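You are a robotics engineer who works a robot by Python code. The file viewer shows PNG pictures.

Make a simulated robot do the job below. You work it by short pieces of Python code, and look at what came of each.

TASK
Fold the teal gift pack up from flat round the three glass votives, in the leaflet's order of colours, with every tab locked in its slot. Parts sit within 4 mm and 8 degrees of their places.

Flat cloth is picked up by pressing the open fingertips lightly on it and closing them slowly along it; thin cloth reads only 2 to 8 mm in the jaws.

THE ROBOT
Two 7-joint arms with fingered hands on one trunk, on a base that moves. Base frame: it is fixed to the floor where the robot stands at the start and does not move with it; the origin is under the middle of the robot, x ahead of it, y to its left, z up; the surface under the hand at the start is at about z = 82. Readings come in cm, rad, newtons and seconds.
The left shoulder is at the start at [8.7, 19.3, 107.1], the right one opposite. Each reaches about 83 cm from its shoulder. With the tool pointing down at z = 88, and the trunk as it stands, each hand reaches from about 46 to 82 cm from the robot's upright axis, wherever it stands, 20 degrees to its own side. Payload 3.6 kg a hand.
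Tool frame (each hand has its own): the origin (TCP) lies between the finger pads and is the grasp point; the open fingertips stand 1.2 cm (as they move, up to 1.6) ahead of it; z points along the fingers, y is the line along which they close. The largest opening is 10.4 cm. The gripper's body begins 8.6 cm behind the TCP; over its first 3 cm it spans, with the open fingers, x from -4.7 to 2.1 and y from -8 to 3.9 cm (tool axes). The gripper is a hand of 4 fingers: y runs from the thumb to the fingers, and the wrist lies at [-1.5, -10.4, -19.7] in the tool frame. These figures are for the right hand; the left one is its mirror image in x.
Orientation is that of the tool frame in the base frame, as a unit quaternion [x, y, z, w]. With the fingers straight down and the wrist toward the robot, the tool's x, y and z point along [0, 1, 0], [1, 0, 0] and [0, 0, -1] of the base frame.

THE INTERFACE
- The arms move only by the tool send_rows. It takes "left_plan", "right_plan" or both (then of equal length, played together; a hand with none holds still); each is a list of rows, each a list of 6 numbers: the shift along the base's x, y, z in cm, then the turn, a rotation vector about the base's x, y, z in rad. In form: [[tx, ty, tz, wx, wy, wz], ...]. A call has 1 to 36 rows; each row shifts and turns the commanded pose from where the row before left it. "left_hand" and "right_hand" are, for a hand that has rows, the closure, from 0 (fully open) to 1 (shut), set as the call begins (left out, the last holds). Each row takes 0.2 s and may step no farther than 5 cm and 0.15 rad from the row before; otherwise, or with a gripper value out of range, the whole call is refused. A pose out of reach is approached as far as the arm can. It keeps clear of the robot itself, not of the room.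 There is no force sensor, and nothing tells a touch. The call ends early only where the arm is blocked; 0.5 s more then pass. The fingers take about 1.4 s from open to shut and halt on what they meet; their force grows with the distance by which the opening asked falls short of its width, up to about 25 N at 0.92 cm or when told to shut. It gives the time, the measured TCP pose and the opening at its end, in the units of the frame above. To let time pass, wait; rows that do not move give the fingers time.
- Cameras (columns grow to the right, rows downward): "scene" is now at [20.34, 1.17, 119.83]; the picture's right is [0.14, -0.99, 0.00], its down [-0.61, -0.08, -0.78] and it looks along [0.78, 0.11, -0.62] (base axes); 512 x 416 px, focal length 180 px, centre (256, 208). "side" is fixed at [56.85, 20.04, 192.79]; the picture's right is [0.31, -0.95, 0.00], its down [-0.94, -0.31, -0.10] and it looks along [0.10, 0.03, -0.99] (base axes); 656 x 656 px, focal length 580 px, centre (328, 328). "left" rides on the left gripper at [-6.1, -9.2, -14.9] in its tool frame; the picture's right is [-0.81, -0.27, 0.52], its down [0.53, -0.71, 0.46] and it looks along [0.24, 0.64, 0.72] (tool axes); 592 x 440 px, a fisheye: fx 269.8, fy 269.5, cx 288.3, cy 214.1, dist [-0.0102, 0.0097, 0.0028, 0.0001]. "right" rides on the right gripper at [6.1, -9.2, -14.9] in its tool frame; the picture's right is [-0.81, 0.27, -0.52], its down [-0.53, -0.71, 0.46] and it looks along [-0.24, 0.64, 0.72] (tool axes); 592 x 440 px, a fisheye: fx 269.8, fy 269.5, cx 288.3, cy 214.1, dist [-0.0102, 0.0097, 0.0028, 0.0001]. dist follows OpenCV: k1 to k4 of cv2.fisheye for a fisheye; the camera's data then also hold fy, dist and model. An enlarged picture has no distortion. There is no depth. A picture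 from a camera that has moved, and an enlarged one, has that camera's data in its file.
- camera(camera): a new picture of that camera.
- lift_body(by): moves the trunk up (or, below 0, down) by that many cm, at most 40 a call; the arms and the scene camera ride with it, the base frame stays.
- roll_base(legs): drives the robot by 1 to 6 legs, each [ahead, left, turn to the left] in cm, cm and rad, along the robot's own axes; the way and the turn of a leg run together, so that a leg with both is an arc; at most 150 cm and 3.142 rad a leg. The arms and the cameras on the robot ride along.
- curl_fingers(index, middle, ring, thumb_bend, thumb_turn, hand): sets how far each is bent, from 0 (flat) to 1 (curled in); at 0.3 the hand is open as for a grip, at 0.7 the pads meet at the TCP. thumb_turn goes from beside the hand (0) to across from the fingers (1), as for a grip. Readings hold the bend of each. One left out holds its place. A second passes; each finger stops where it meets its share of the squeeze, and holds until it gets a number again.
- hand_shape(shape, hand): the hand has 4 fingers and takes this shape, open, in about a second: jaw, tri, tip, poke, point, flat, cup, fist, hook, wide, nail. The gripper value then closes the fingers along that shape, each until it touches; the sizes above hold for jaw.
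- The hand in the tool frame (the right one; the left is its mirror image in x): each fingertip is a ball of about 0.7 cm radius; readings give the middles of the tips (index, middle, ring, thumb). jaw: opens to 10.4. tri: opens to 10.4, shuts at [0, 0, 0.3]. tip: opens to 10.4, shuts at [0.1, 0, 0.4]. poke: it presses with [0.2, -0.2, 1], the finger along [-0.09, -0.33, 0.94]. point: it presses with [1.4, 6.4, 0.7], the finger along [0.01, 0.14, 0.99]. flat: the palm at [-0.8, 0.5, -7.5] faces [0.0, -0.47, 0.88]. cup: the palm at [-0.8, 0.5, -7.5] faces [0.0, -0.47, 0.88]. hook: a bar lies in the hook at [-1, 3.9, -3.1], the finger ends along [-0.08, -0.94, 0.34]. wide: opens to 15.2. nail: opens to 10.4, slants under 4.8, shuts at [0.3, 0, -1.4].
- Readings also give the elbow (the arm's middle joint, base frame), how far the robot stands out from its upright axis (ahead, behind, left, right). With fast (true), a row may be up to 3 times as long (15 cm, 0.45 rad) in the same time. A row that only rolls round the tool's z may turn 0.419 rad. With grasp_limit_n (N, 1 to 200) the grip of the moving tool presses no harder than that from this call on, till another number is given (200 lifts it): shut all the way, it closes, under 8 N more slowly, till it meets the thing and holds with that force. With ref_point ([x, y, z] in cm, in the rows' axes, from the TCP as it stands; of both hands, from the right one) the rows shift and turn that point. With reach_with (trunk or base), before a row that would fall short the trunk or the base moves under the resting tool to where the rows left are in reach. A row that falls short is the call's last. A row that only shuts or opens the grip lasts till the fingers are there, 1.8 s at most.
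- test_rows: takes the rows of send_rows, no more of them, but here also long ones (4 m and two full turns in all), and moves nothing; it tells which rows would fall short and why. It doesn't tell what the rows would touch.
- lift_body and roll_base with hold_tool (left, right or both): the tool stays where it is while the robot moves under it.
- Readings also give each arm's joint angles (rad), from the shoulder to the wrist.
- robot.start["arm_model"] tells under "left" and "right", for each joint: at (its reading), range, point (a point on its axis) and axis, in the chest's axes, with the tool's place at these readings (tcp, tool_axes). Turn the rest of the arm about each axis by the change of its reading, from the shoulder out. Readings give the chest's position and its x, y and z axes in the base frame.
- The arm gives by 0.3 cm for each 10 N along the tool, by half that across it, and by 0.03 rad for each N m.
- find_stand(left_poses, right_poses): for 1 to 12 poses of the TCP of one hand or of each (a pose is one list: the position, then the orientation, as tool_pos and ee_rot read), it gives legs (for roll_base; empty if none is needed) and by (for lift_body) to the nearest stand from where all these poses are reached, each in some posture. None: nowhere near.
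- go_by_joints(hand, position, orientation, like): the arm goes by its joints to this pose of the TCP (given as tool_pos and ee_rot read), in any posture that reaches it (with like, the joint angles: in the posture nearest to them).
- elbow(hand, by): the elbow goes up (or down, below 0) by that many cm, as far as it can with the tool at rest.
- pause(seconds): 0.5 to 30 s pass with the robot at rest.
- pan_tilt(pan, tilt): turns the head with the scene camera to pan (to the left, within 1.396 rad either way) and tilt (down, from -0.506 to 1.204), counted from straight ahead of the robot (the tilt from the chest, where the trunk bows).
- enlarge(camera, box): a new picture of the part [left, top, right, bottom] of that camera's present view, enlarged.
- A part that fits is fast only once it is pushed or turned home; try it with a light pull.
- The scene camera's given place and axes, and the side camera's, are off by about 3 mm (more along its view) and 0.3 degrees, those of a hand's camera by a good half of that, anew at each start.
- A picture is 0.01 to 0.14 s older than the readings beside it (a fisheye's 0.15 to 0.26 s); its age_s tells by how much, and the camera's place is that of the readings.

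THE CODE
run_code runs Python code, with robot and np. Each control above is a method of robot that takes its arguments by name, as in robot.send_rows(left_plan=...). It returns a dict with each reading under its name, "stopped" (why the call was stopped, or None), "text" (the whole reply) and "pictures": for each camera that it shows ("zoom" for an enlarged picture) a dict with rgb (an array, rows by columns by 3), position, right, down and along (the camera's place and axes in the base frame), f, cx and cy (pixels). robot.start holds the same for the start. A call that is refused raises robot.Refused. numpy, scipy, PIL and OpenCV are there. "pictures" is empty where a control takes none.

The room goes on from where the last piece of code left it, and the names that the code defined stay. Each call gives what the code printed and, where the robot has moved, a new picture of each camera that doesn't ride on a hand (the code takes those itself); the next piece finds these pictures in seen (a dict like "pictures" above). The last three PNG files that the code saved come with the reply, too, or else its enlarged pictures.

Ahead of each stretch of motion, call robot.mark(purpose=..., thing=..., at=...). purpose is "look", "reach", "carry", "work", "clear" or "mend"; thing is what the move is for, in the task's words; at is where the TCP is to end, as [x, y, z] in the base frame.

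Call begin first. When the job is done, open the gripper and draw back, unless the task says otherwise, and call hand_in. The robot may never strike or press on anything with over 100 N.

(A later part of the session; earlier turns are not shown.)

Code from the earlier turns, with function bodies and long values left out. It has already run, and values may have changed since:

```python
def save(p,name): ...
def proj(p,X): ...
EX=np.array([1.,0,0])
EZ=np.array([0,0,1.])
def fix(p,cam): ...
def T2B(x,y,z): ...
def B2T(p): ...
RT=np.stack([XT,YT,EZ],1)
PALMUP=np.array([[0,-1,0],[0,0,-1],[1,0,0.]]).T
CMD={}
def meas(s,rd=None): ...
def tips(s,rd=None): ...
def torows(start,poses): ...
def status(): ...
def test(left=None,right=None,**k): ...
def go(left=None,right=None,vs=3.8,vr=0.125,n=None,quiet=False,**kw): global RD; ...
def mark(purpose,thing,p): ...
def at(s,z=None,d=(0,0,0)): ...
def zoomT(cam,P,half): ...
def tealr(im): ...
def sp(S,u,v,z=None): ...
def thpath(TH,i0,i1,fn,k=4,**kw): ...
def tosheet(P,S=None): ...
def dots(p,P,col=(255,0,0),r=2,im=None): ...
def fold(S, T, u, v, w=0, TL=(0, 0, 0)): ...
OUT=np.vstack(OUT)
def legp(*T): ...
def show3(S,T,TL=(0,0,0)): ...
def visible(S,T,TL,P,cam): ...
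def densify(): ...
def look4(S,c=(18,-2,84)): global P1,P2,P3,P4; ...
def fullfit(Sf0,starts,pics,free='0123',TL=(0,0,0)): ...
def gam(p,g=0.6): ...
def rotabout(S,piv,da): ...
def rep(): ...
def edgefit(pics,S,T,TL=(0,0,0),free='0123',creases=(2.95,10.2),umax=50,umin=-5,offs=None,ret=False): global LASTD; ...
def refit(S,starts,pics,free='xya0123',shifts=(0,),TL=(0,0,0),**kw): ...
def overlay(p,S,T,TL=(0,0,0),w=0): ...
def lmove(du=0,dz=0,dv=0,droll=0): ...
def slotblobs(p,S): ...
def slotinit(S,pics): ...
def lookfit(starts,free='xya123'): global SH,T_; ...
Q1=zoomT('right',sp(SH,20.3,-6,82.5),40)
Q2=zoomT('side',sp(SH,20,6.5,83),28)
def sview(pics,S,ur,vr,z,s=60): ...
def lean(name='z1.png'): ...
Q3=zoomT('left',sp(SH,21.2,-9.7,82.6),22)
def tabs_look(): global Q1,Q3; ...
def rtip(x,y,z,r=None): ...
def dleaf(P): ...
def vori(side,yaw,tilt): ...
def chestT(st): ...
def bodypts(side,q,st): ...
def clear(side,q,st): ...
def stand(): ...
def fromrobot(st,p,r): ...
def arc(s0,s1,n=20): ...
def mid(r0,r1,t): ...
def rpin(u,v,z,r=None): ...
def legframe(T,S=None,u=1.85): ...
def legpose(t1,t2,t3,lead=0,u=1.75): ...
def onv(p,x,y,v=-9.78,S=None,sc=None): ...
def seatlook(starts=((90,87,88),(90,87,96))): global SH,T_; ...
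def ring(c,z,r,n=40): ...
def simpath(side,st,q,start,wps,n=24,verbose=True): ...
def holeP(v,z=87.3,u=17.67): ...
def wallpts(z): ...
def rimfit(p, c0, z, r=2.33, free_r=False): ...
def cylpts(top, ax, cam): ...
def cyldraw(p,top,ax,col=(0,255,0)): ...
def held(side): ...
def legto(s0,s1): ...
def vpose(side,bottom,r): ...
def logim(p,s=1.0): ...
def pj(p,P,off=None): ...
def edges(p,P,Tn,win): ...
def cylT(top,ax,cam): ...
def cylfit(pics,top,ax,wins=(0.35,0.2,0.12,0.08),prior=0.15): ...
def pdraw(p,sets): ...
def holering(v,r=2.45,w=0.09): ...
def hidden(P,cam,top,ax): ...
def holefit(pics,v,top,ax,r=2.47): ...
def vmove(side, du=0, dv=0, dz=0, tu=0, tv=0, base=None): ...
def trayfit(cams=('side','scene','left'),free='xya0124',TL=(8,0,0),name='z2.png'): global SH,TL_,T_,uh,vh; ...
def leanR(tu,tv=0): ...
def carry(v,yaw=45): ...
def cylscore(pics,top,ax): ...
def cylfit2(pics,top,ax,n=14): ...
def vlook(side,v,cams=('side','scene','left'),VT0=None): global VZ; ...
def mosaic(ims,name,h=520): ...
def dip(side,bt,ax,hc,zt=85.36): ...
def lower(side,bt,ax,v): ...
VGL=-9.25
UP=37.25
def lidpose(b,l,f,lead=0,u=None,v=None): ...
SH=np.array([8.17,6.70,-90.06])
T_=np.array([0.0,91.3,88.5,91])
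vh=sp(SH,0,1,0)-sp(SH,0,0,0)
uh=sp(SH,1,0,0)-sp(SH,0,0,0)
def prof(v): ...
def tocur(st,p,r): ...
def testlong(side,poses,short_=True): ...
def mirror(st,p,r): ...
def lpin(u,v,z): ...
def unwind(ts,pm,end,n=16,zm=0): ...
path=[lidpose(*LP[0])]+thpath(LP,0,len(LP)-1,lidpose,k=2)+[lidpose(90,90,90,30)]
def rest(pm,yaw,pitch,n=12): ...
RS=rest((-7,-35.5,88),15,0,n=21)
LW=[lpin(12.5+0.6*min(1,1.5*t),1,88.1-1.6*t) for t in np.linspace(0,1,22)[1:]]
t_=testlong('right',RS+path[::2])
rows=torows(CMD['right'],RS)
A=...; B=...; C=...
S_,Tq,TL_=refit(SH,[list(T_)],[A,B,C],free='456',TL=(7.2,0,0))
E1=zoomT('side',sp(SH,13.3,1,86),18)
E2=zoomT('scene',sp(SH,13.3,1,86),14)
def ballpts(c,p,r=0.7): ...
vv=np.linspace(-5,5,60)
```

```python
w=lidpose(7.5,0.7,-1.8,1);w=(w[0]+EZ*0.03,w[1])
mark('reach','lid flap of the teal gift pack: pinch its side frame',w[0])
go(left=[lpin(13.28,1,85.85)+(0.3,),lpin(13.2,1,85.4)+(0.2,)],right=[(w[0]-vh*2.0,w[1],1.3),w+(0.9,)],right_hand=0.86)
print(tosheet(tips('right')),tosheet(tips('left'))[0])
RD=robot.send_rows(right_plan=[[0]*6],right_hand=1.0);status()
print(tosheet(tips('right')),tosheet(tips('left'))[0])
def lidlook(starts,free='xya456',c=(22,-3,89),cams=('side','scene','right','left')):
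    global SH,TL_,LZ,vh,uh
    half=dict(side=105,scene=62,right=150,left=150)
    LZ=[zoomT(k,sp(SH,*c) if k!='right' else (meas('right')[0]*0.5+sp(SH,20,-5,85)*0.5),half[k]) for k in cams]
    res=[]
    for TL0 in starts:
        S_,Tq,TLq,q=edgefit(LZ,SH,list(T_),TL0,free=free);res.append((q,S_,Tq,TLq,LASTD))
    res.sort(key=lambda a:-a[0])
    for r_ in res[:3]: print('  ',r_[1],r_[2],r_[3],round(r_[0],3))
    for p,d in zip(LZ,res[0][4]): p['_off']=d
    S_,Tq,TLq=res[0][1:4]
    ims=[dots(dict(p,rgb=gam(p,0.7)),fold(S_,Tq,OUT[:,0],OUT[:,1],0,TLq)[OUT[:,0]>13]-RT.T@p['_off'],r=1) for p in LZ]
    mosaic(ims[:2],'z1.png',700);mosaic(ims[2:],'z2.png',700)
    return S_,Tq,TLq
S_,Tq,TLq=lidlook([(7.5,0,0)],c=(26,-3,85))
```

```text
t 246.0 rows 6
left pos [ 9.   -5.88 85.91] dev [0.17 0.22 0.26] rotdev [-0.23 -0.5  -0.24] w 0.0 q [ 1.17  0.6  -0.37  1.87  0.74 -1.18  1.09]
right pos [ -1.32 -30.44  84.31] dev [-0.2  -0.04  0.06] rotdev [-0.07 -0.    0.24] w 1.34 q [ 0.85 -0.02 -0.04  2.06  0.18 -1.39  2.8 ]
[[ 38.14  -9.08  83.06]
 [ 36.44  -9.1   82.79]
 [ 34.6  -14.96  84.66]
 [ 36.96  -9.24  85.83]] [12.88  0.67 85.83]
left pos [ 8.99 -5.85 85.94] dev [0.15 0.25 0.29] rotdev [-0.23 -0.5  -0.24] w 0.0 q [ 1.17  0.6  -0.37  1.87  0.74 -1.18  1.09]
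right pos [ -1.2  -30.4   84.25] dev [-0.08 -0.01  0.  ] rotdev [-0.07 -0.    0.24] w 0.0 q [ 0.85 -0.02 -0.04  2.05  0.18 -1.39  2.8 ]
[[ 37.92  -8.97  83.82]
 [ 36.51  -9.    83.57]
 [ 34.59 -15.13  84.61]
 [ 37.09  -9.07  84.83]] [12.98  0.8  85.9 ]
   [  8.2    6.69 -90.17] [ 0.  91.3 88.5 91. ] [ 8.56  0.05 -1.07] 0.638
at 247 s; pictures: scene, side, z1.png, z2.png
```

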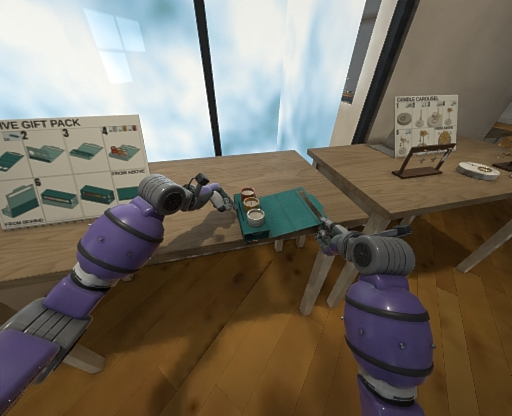

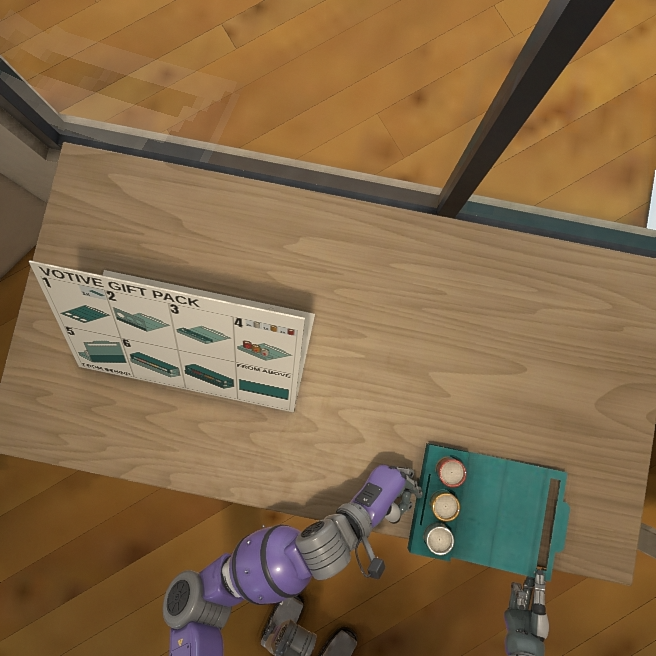

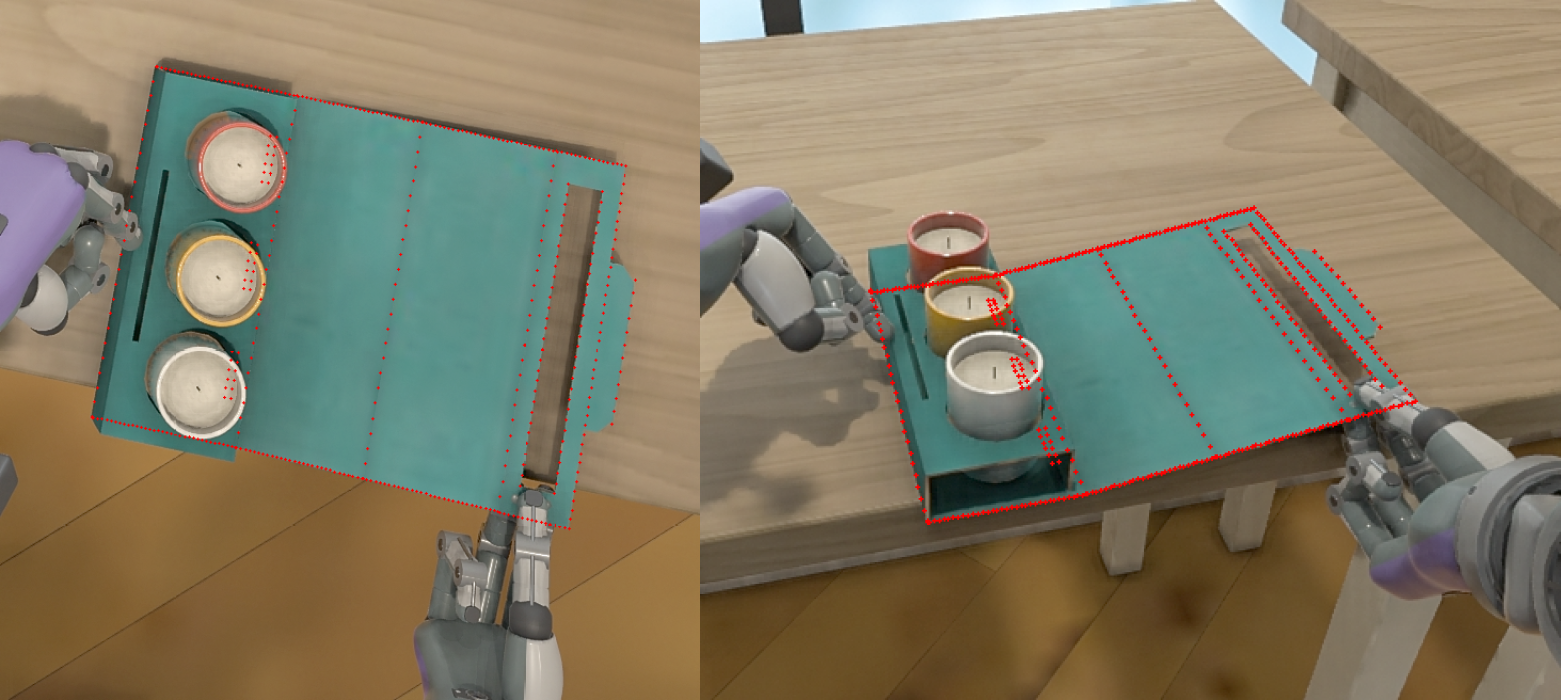

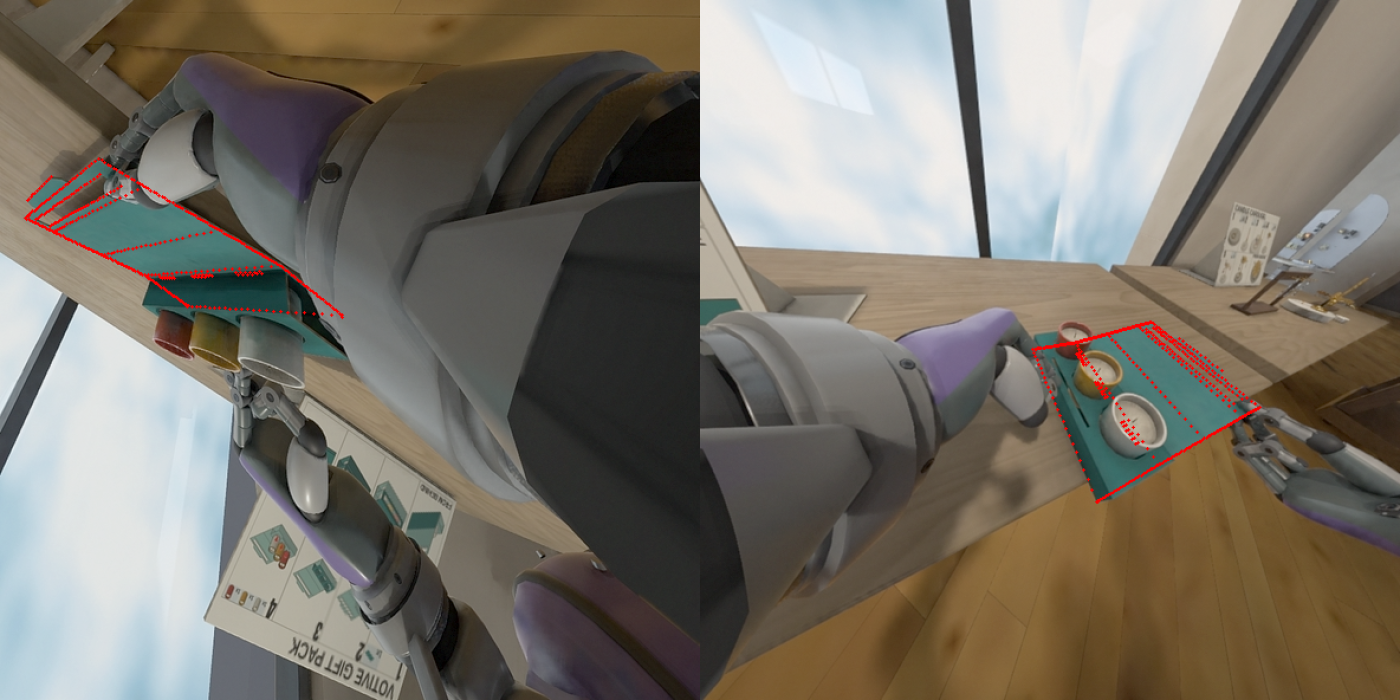

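```python
LP=[(8,0,0,0),(16,15,12,4),(32,27,26,10),(62,29,30,12),(92,30,32,12),(82,50,75,14),(78,66,98,14),(86,82,96,12),(90,90,90,15)]
W=thpath(LP,0,2,lidpose,k=3)
mark('work','back wall of the teal gift pack: fold it up',lidpose(*LP[4])[0])
go(right=W,vs=2.0,vr=0.11)
def lidlook(starts,free='xya456',c=(22,-3,89),cams=('side','scene','left')):
    global LZ
    half=dict(side=105,scene=62,right=110,left=110)
    LZ=[zoomT(k,sp(SH,*c),half[k]) for k in cams]
    res=[]
    for TL0 in starts:
        S_,Tq,TLq,q=edgefit(LZ,SH,list(T_),TL0,free=free);res.append((q,S_,Tq,TLq,LASTD))
    res.sort(key=lambda a:-a[0])
    for r_ in res[:3]: print('  ',r_[1],r_[2],r_[3],round(sum(r_[3]),1),round(r_[0],3))
    for p,d in zip(LZ,res[0][4]): p['_off']=d
    S_,Tq,TLq=res[0][1:4]
    ims=[dots(dict(p,rgb=gam(p,0.7)),fold(S_,Tq,OUT[:,0],OUT[:,1],0,TLq)[OUT[:,0]>9]-RT.T@p['_off'],r=1) for p in LZ]
    mosaic(ims[:2],'z1.png',700);mosaic(ims[2:],'z2.png',700)
    p,r=meas('right');m=r@PALMUP.T
    print('hand roll',(-np.degrees(np.arctan2(m[2,1],m[1,1])))%360,'tcp',tosheet(p,S_)[0],'model',tosheet(fold(S_,Tq,[UP],[VGL],0,TLq),S_)[0],'tab',tosheet(fold(S_,Tq,[40.7],[0],0,TLq),S_)[0])
    print('tips',RD['right_fingertips'],'pin',tosheet(tips('left'),S_)[0])
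    return S_,Tq,TLq
S_,Tq,TLq=lidlook([(32,27,26),(36,22,22),(28,33,18),(38,18,35)],c=(25,-3,88))
```

```text
t 251.2 rows 15
left pos [ 8.9  -5.94 85.98] dev [0.06 0.16 0.33] rotdev [-0.23 -0.5  -0.24] w 0.0 q [ 1.17  0.6  -0.37  1.87  0.74 -1.18  1.09]
right pos [ -1.14 -24.51  93.51] dev [-0.03 -0.02 -0.09] rotdev [ 0.37 -0.13 -0.03] w 0.0 q [ 0.91  0.21 -0.69  2.06 -0.95 -1.18  2.49]
   [  8.32   6.63 -90.42] [ 0.  91.3 88.5 91. ] [30.04 32.33 20.19] 82.6 0.763
   [  8.32   6.63 -90.42] [ 0.  91.3 88.5 91. ] [30.04 32.33 20.19] 82.6 0.763
   [  8.32   6.63 -90.42] [ 0.  91.3 88.5 91. ] [30.04 32.33 20.19] 82.6 0.763
hand roll 94.63467884104999 tcp [31.21 -9.23 93.51] model [31.02 -9.25 93.59] tab [31.47 -0.   97.01]
tips [[0.78, 0.69, 0.46], [-0.89, 0.37, 0.19], [-2.5, -0.42, -6.68], [0.06, -0.58, 0.26]] pin [12.95  0.77 85.86]
at 251 s; pictures: scene, side, z1.png, z2.png
```

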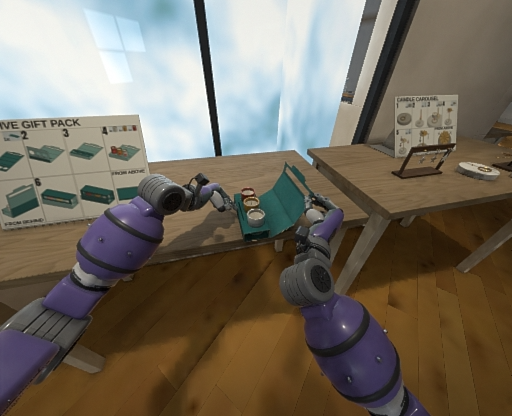

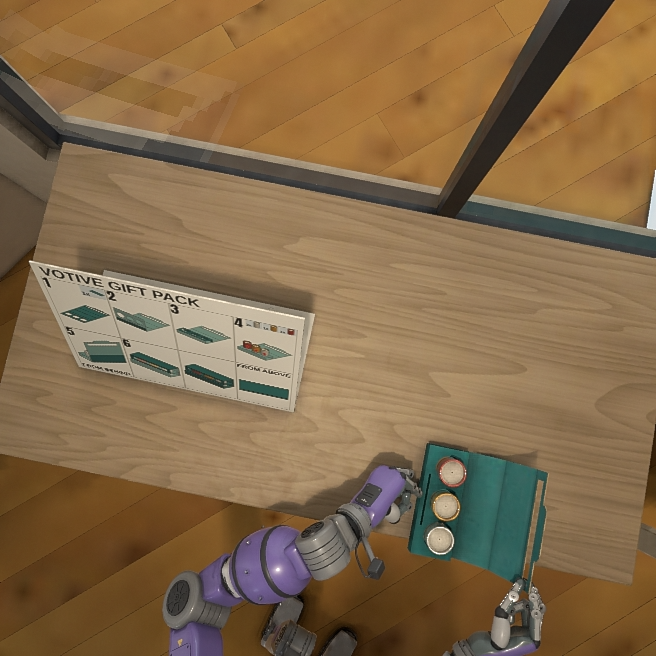

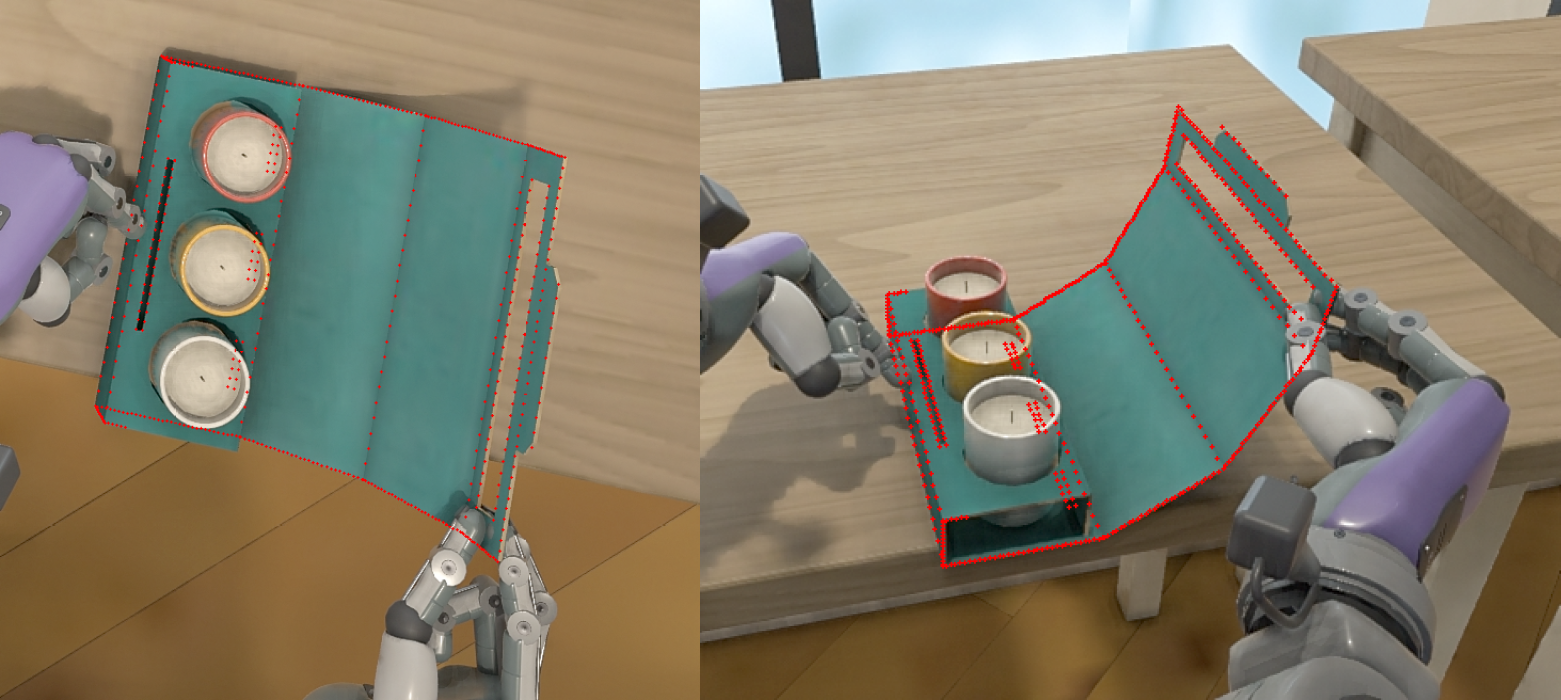

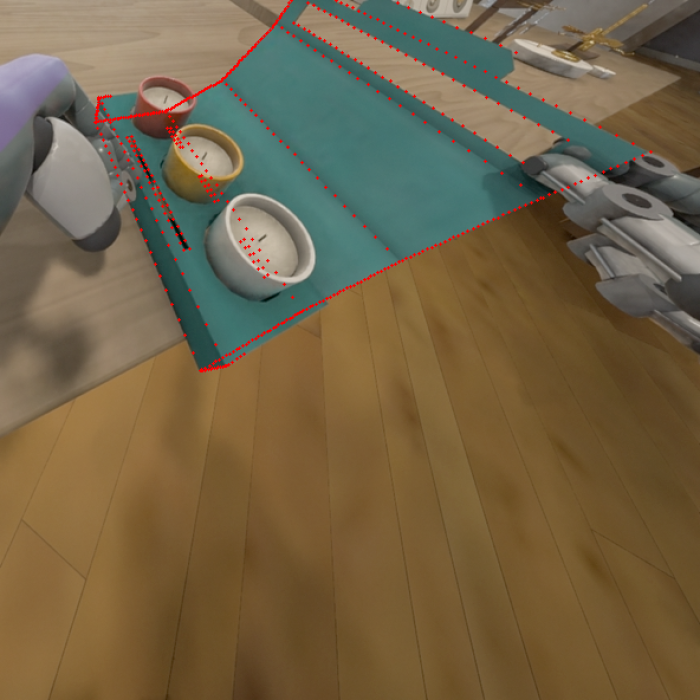

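```python
SH=S_;vh=sp(SH,0,1,0)-sp(SH,0,0,0);uh=sp(SH,1,0,0)-sp(SH,0,0,0)
LP=[(30,32,20,12.5),(60,33,25,14),(91,35,30,15),(82,52,72,16),(78,66,98,16),(86,82,96,14),(90,90,90,15)]
W=thpath(LP,0,2,lidpose,k=3)
if test(right=W,vs=2.0,vr=0.11):
    go(right=W,vs=2.0,vr=0.11)
    S_,Tq,TLq=lidlook([(91,35,30),(88,40,25),(94,28,36),(85,45,20)],c=(17,-2,90))
```

```text
test 14 rows: every row is in reach
t 255.4 rows 14
left pos [ 8.99 -5.88 85.63] dev [ 0.16  0.22 -0.02] rotdev [-0.04 -0.15 -0.21] w 0.0 q [ 1.16  0.6  -0.37  1.87  0.74 -1.18  1.09]
right pos [-1.1  -8.95 95.54] dev [-0.05 -0.06 -0.  ] rotdev [ 0.12 -0.12  0.08] w 0.0 q [ 1.11  0.31 -1.15  1.9  -1.59 -0.96  1.94]
   [  7.92   6.46 -88.76] [ 0.  91.3 88.5 91. ] [94.22 32.6  31.9 ] 158.7 0.683
   [  7.93   6.46 -88.79] [ 0.  91.3 88.5 91. ] [94.3  32.46 31.96] 158.7 0.683
   [  7.93   6.46 -88.79] [ 0.  91.3 88.5 91. ] [94.42 32.17 32.17] 158.8 0.682
hand roll 170.87458537225513 tcp [15.21 -9.35 95.54] model [15.09 -9.25 95.39] tab [11.87 -0.   96.65]
tips [[0.88, 0.67, 0.43], [-0.83, 0.38, 0.27], [-2.5, -0.42, -6.68], [0.09, -0.59, 0.18]] pin [12.57  0.41 85.71]
at 255 s; pictures: scene, side, z1.png, z2.png
```

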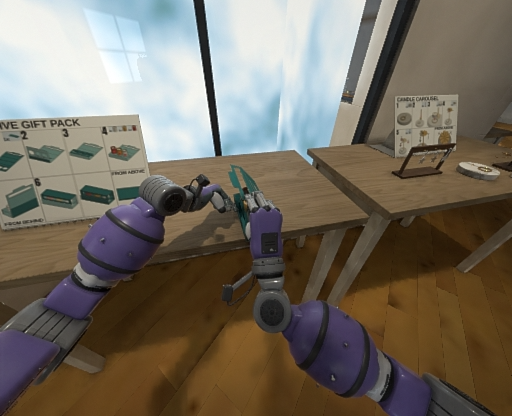

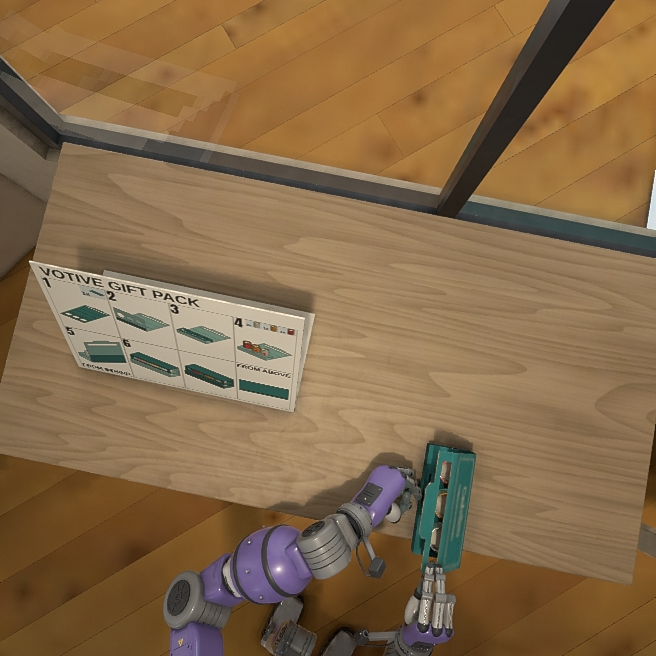

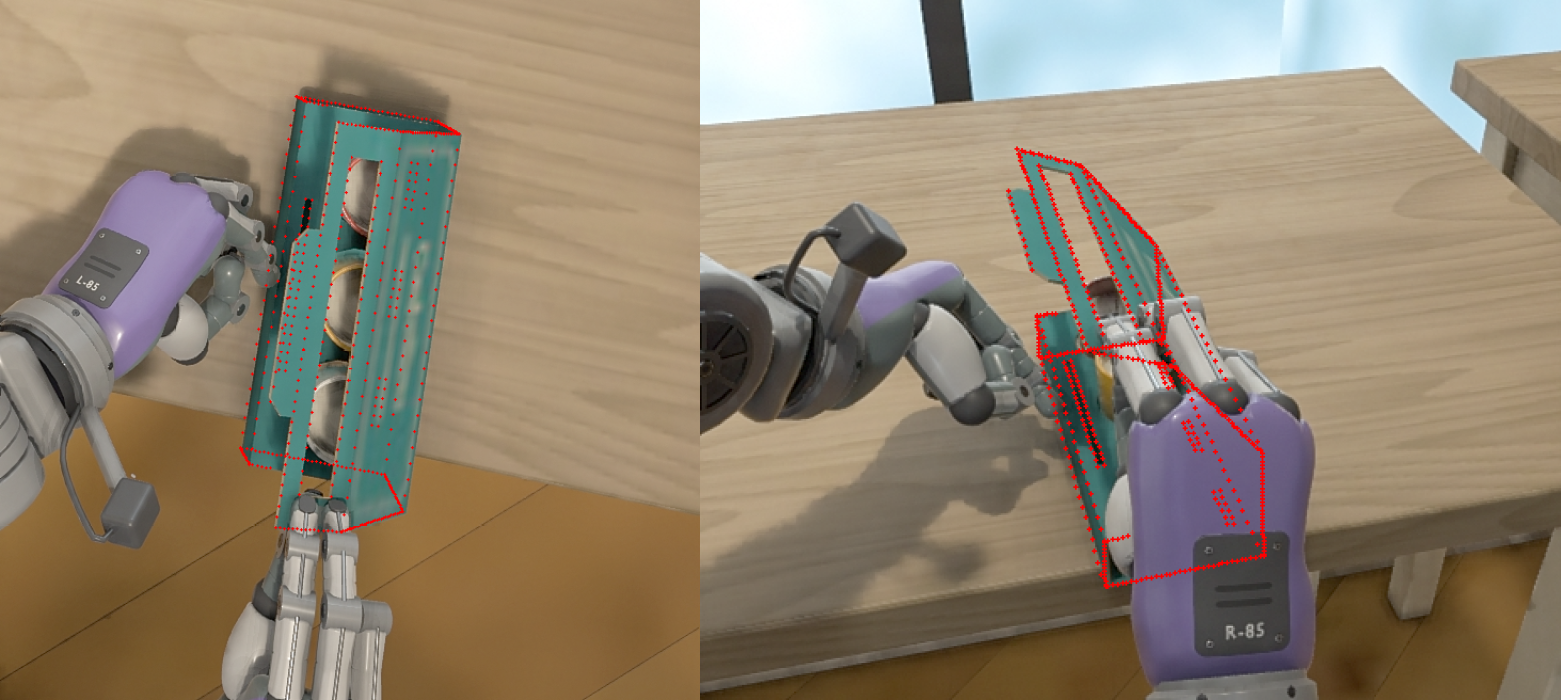

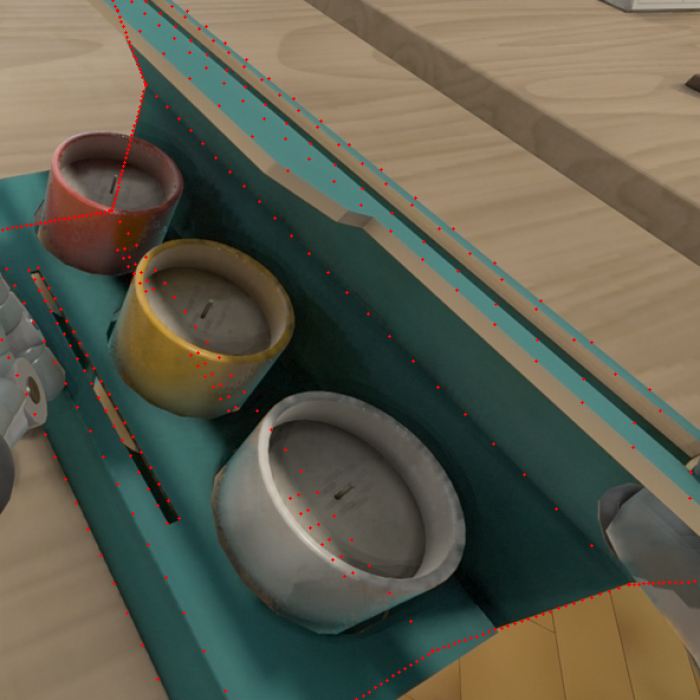

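```python
SH=S_;TL_=TLq;vh=sp(SH,0,1,0)-sp(SH,0,0,0);uh=sp(SH,1,0,0)-sp(SH,0,0,0)
pr_=fix(robot.camera(camera='right')['pictures']['right'],'right')
print(proj(pr_,T2B(*sp(SH,17,-9.7,84))))
A=zoomT('right',sp(SH,17.5,-9.7,85),70);B=zoomT('left',sp(SH,15,-7,84),65)
mosaic([dots(pr_,prof(-9.78),r=1),pdraw(A,[(prof(-9.78),(255,0,0))]),pdraw(B,[(prof(-9.78),(255,0,0))])],'z1.png',640)
```

```text
[[286.18 439.83]]
at 255 s; pictures: z1.png
```

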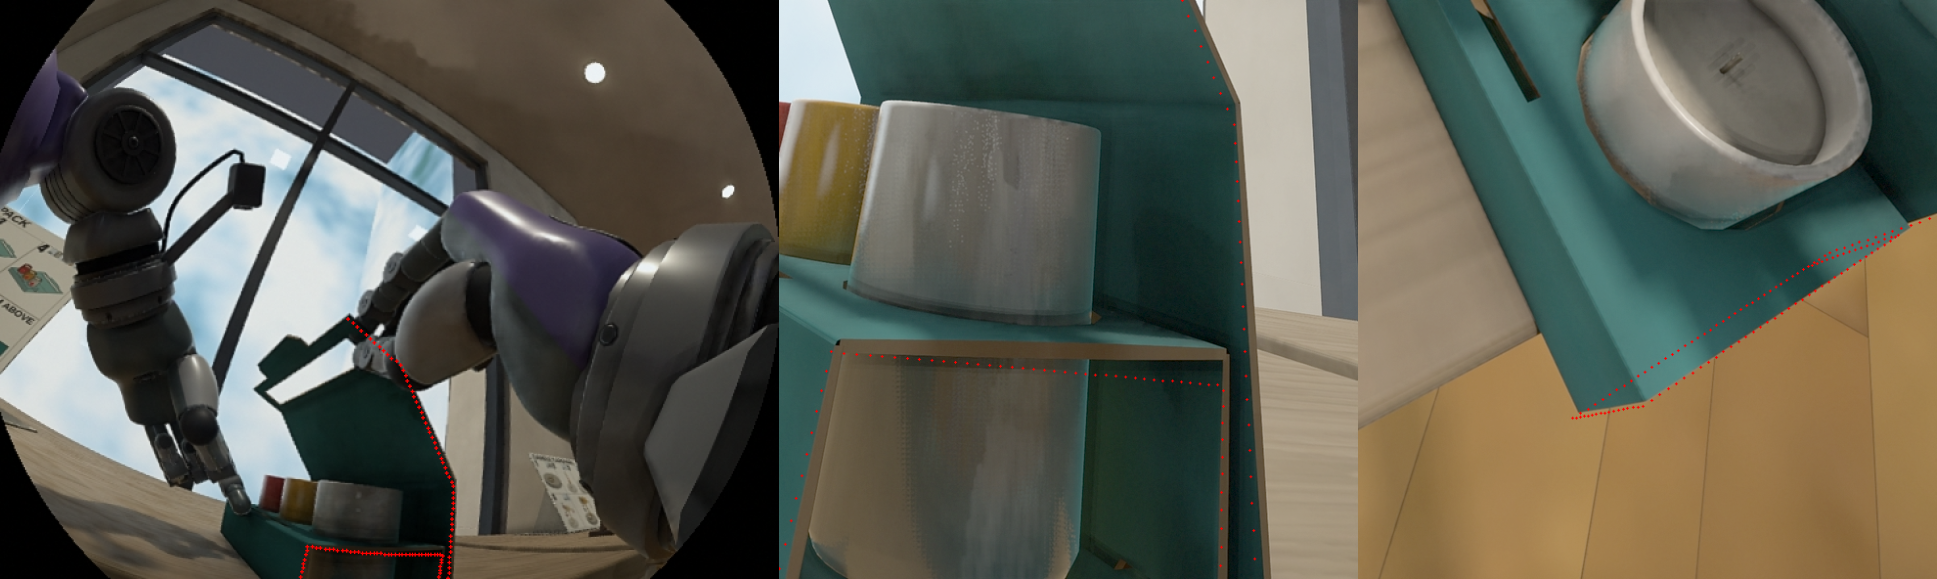

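```python
q=proj(pr_,T2B(*sp(SH,20.5,-6,83)))[0];print(q)
Z1=fix(robot.enlarge(camera='right',box=[int(q[0])-35,385,int(q[0])+35,440])['pictures']['zoom'],'right')
Z2=zoomT('side',sp(SH,17,8.5,84),32)
Z3=zoomT('left',sp(SH,20.5,-9,85),32)
mosaic([gam(Z1,0.45),gam(Z2,0.6),gam(Z3,0.5)],'z1.png',640)
for n_,(x,y) in dict(wall_top=(836,345),deck_end=(1227,353),back_top=(1238,103),back_low=(1268,570),wall_low=(790,570),leg_low=(1227,570)).items():
    k=A['rgb'].shape[0]/579;print(n_,onv(A,(x-779)*k,y*k))
print(A['rgb'].shape)
```

```text
[296.7  441.66]
wall_top [13.47 -9.78 85.32]
deck_end [20.75 -9.78 85.69]
back_top [21.03 -9.78 89.45]
back_low [21.65 -9.78 83.19]
wall_low [13.51 -9.78 83.26]
leg_low [20.77 -9.78 83.2 ]
(592, 592, 3)
at 255 s; pictures: z1.png
```

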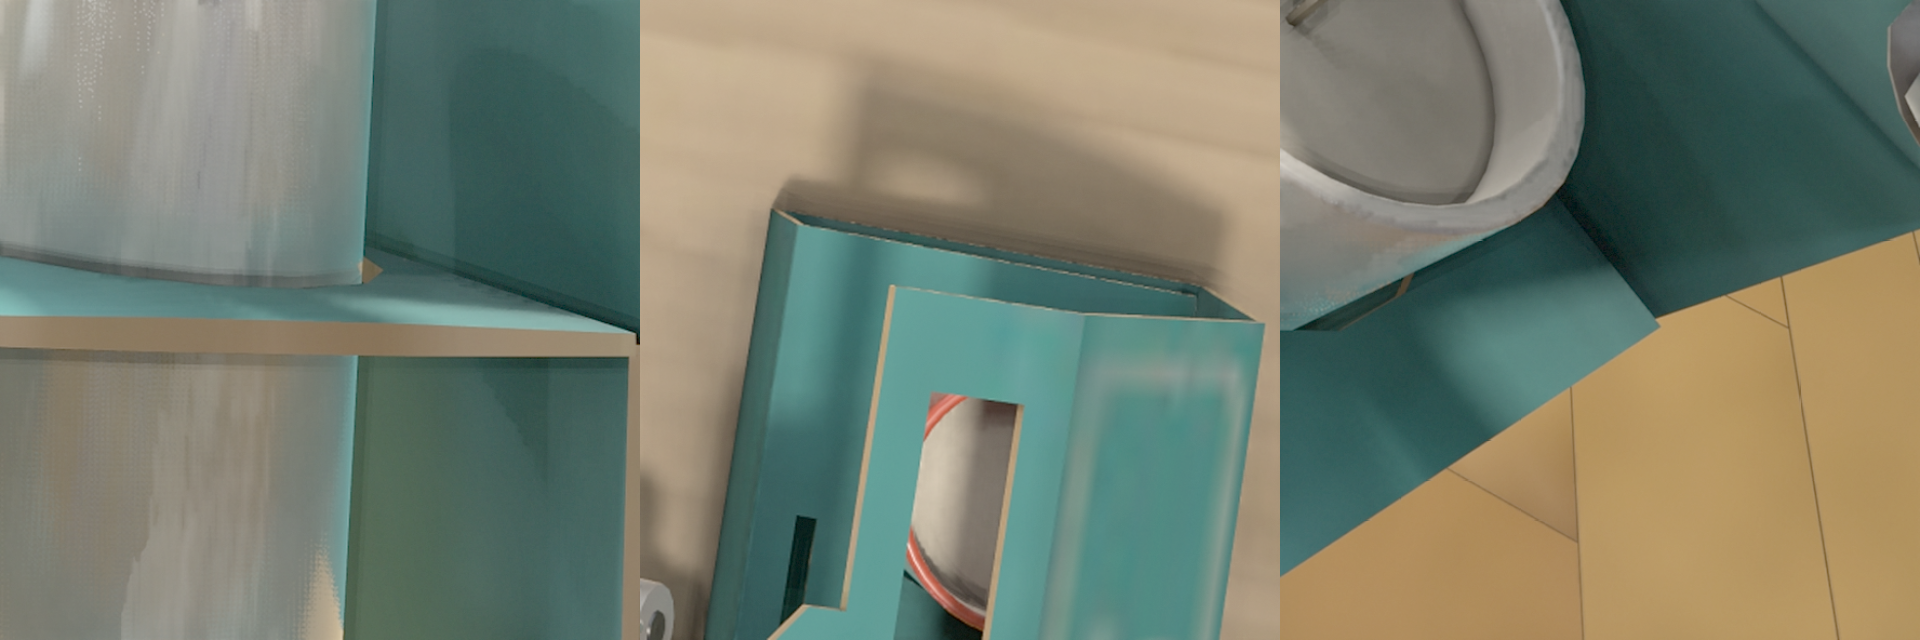

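```python
LP=[(93,34,32,12),(89,54,60,13),(85,70,85,14)]
W=thpath(LP,0,2,lidpose,k=3)
for t in LP: print(t,tosheet(lidpose(*t)[0])[0],'tab',tosheet(fold(SH,T_,[40.7],[0],0,t[:3]))[0])
print(tosheet(CMD['right'][0]))
LW=[at('left',d=-uh*0.9+EZ*0.5),at('left',d=-uh*1.2+EZ*0.6)+(0.03,)]
if test(right=W,vs=2.0,vr=0.11):
    mark('work','lid of the teal gift pack: fold it over the votives',W[-1][0])
    go(right=W,left=LW,vs=2.0,vr=0.11)
    S_,Tq,TLq=lidlook([(85,70,85),(82,74,80),(88,66,90)],c=(17,-2,88))
    A=zoomT('right',sp(SH,17.5,-9.7,86),110);save(dict(rgb=pdraw(A,[(fold(S_,Tq,np.linspace(0,39.35,200),np.full(200,-9.78),0,TLq),(255,0,0))])),'z3.png')
```

```text
(93, 34, 32, 12) [15.21 -9.25 95.38] tab [11.99 -0.   96.62]
(89, 54, 60, 13) [14.3  -9.25 92.74] tab [11.13 -0.   91.39]
(85, 70, 85, 14) [14.71 -9.25 90.64] tab [12.98 -0.   87.65]
[[15.15 -9.3  95.54]]
test 15 rows: every row is in reach
t 258.9 rows 15
left pos [ 8.9  -4.91 86.13] dev [ 0.09 -0.01 -0.12] rotdev [ 0.05 -0.27 -0.25] w 0.0 q [ 1.16  0.63 -0.35  1.88  0.77 -1.18  1.08]
right pos [-1.03 -8.3  90.74] dev [-0.02  0.15  0.1 ] rotdev [-0.11 -0.07  0.03] w 0.0 q [ 1.51  0.68 -1.4   2.02 -1.17 -0.32  0.81]
   [  7.8    6.2  -88.24] [ 0.  91.3 88.5 91. ] [92.94 60.15 98.91] 252.0 0.76
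   [  7.8    6.19 -88.24] [ 0.  91.3 88.5 91. ] [92.98 60.15 98.88] 252.0 0.747
   [  7.8    6.19 -88.24] [ 0.  91.3 88.5 91. ] [92.98 60.15 98.88] 252.0 0.747
hand roll 254.11442568056103 tcp [14.22 -9.27 90.74] model [14.16 -9.25 90.73] tab [13.1   0.   87.45]
tips [[1.05, 0.43, 0.37], [-0.97, 0.61, 0.43], [-2.5, -0.42, -6.68], [-0.15, -0.58, 0.11]] pin [11.46  0.75 85.99]
at 259 s; pictures: scene, side, z1.png, z2.png, z3.png
```

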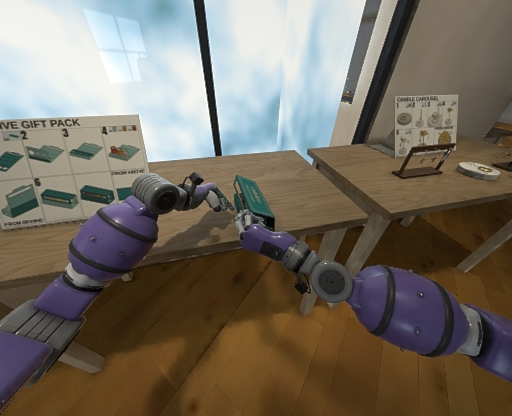

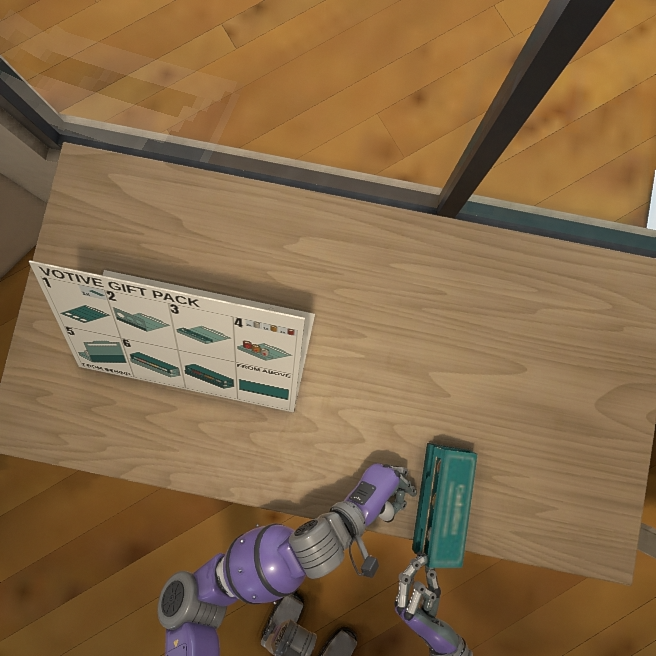

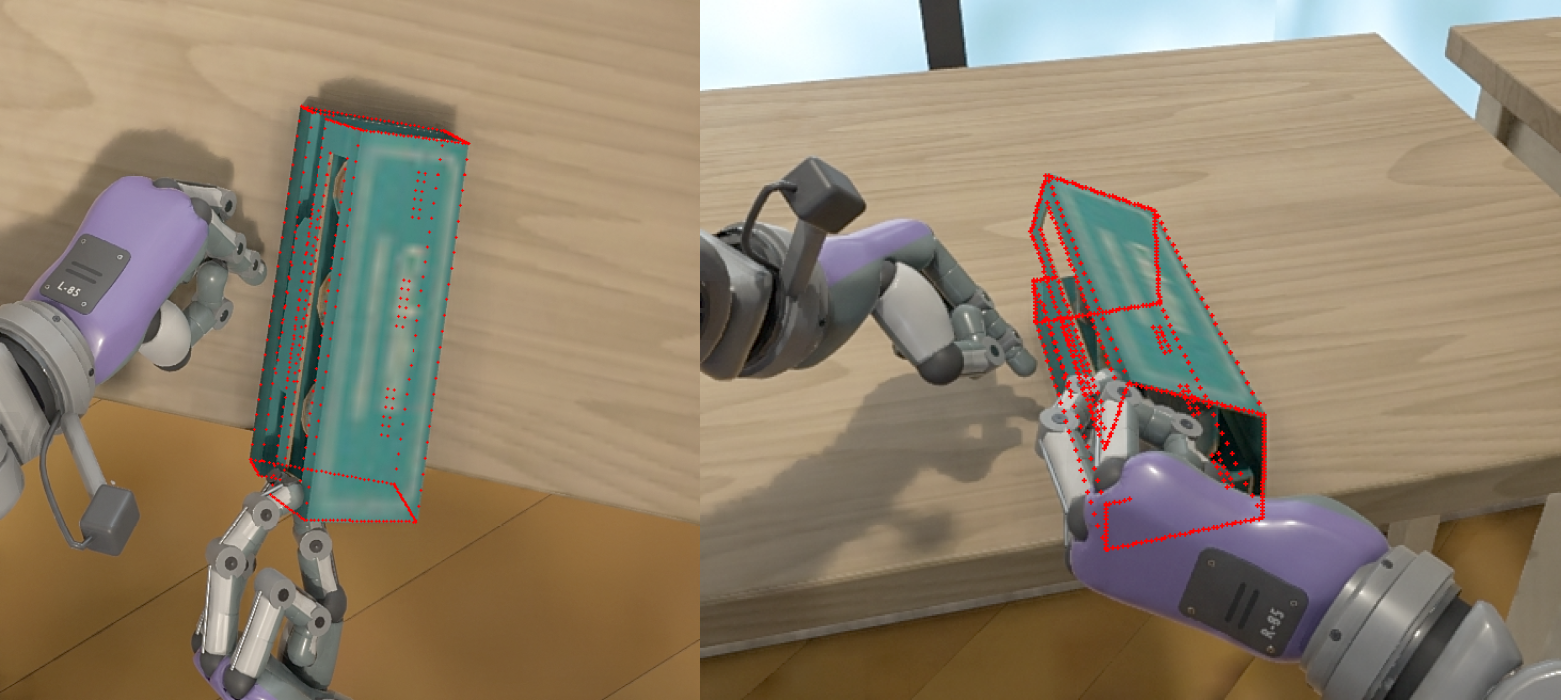

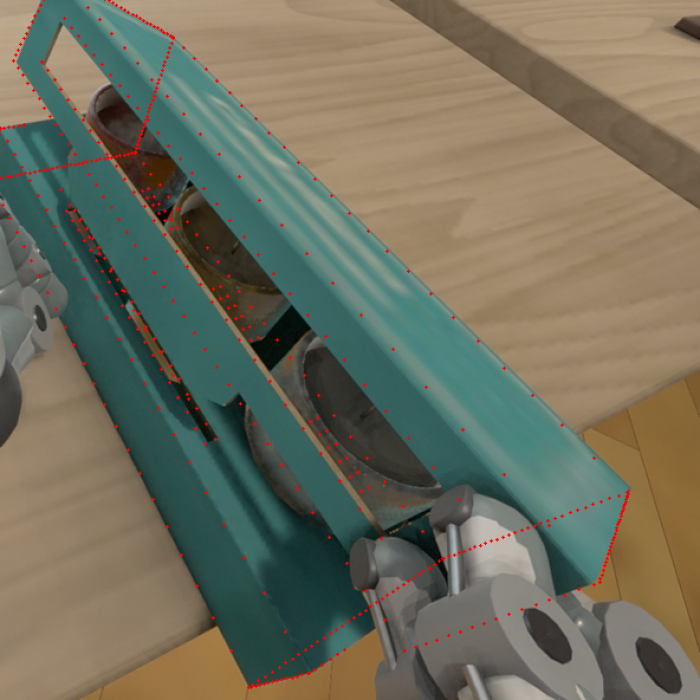

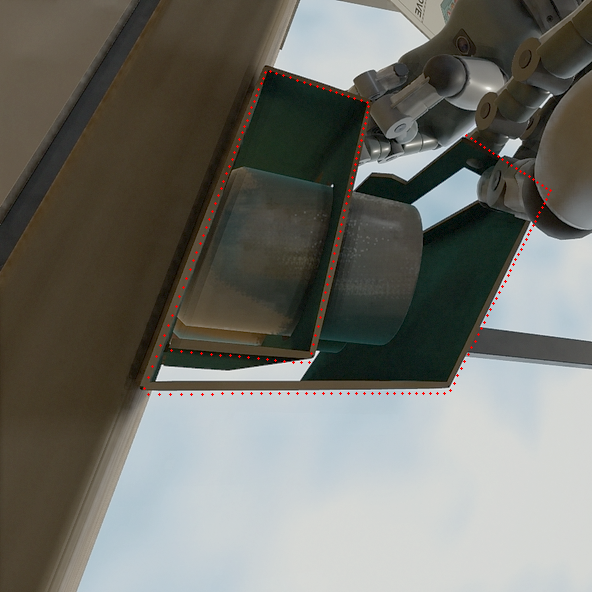

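```python
def setS(S):
    global SH,vh,uh
    SH=np.array(S);vh=sp(SH,0,1,0)-sp(SH,0,0,0);uh=sp(SH,1,0,0)-sp(SH,0,0,0)
def lidrel(TL0,TL1,dlead=0):
    a=lidpose(*TL0);b=lidpose(*TL1,dlead);p,r=CMD['right']
    return p+b[0]-a[0],b[1]@a[1].T@r
def lidlook2(starts):
    global LZ,TL_
    LZ=[zoomT('side',sp(SH,17,0,86),75),zoomT('scene',sp(SH,17,-1,87),45),zoomT('left',sp(SH,16,-3,86.5),105),zoomT('right',sp(SH,17.3,-9.7,86),95)]
    res=[]
    for TL0 in starts:
        S_,Tq,TLq,q=edgefit(LZ,SH,list(T_),TL0,free='xya456');res.append((q,S_,Tq,TLq,LASTD))
    res.sort(key=lambda a:-a[0])
    for r_ in res[:3]: print('  ',r_[1],r_[3],round(sum(r_[3]),1),round(r_[0],3))
    for p,d in zip(LZ,res[0][4]): p['_off']=d
    setS(res[0][1]);TL_=res[0][3]
    ims=[pdraw(p,[(prof(-9.78),(255,0,0)),(prof(9.78),(255,0,0))]) for p in LZ]
    mosaic(ims[:2],'z1.png',620);mosaic(ims[2:],'z2.png',700)
    p,r=meas('right');m=r@PALMUP.T
    print('hand roll',(-np.degrees(np.arctan2(m[2,1],m[1,1])))%360,'tcp',tosheet(p)[0],'model',tosheet(fold(SH,T_,[UP],[VGL],0,TL_))[0],'tab',tosheet(fold(SH,T_,[40.7],[0],0,TL_))[0],'slot',tosheet(fold(SH,T_,[9.27],[0]))[0])
    print('tips',RD['right_fingertips'])
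def slotzoom():
    global Q1,Q2,Q3
    Q1=zoomT('left',sp(SH,14.3,-3.5,85.7),42);Q2=zoomT('side',sp(SH,14.3,3,85.7),22);Q3=zoomT('right',sp(SH,14.3,-6,86),40)
    mosaic([gam(Q1,0.55),gam(Q2,0.55),gam(Q3,0.5)],'z3.png',640)
setS(S_);TL_=TLq
W=[lidrel(TL_,(92.3,66,102.5),1),lidrel(TL_,(91.5,71.5,105),2)]
print(tosheet(fold(SH,T_,[40.7],[0],0,(91.5,71.5,105))))
mark('work','flap tab of the teal gift pack: bring it over its slot',W[-1][0])
go(right=W,vs=0.8,vr=0.07)
lidlook2([(91.5,71.5,105),(93,70,102),(90,74,108)]);slotzoom()
```

```text
[[14.2  -0.   86.06]]
t 261.1 rows 6
left pos [ 8.89 -4.9  86.14] dev [ 0.08  0.   -0.11] rotdev [ 0.05 -0.27 -0.25] w 0.0 q [ 1.16  0.63 -0.35  1.88  0.77 -1.18  1.08]
right pos [-0.99 -8.4  89.48] dev [0.02 0.2  0.07] rotdev [-0.03  0.31  0.26] w 0.0 q [ 1.82  0.7  -1.71  2.05 -0.8  -0.39  0.41]
   [  7.68   6.2  -87.96] [ 94.05  68.4  116.06] 278.5 0.8
   [  7.7    6.21 -88.02] [ 93.9   68.12 114.26] 276.3 0.779
   [  7.7    6.19 -88.02] [ 94.27  69.58 110.09] 273.9 0.739
hand roll 272.023986445312 tcp [14.29 -9.18 89.48] model [14.34 -9.25 89.57] tab [14.85  0.   86.16] slot [14.35  0.   85.25]
tips [[0.63, 0.43, 0.41], [-0.94, 0.66, 0.37], [-2.5, -0.42, -6.68], [-0.39, -0.58, 0.19]]
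at 261 s; pictures: scene, side, z1.png, z2.png, z3.png
```

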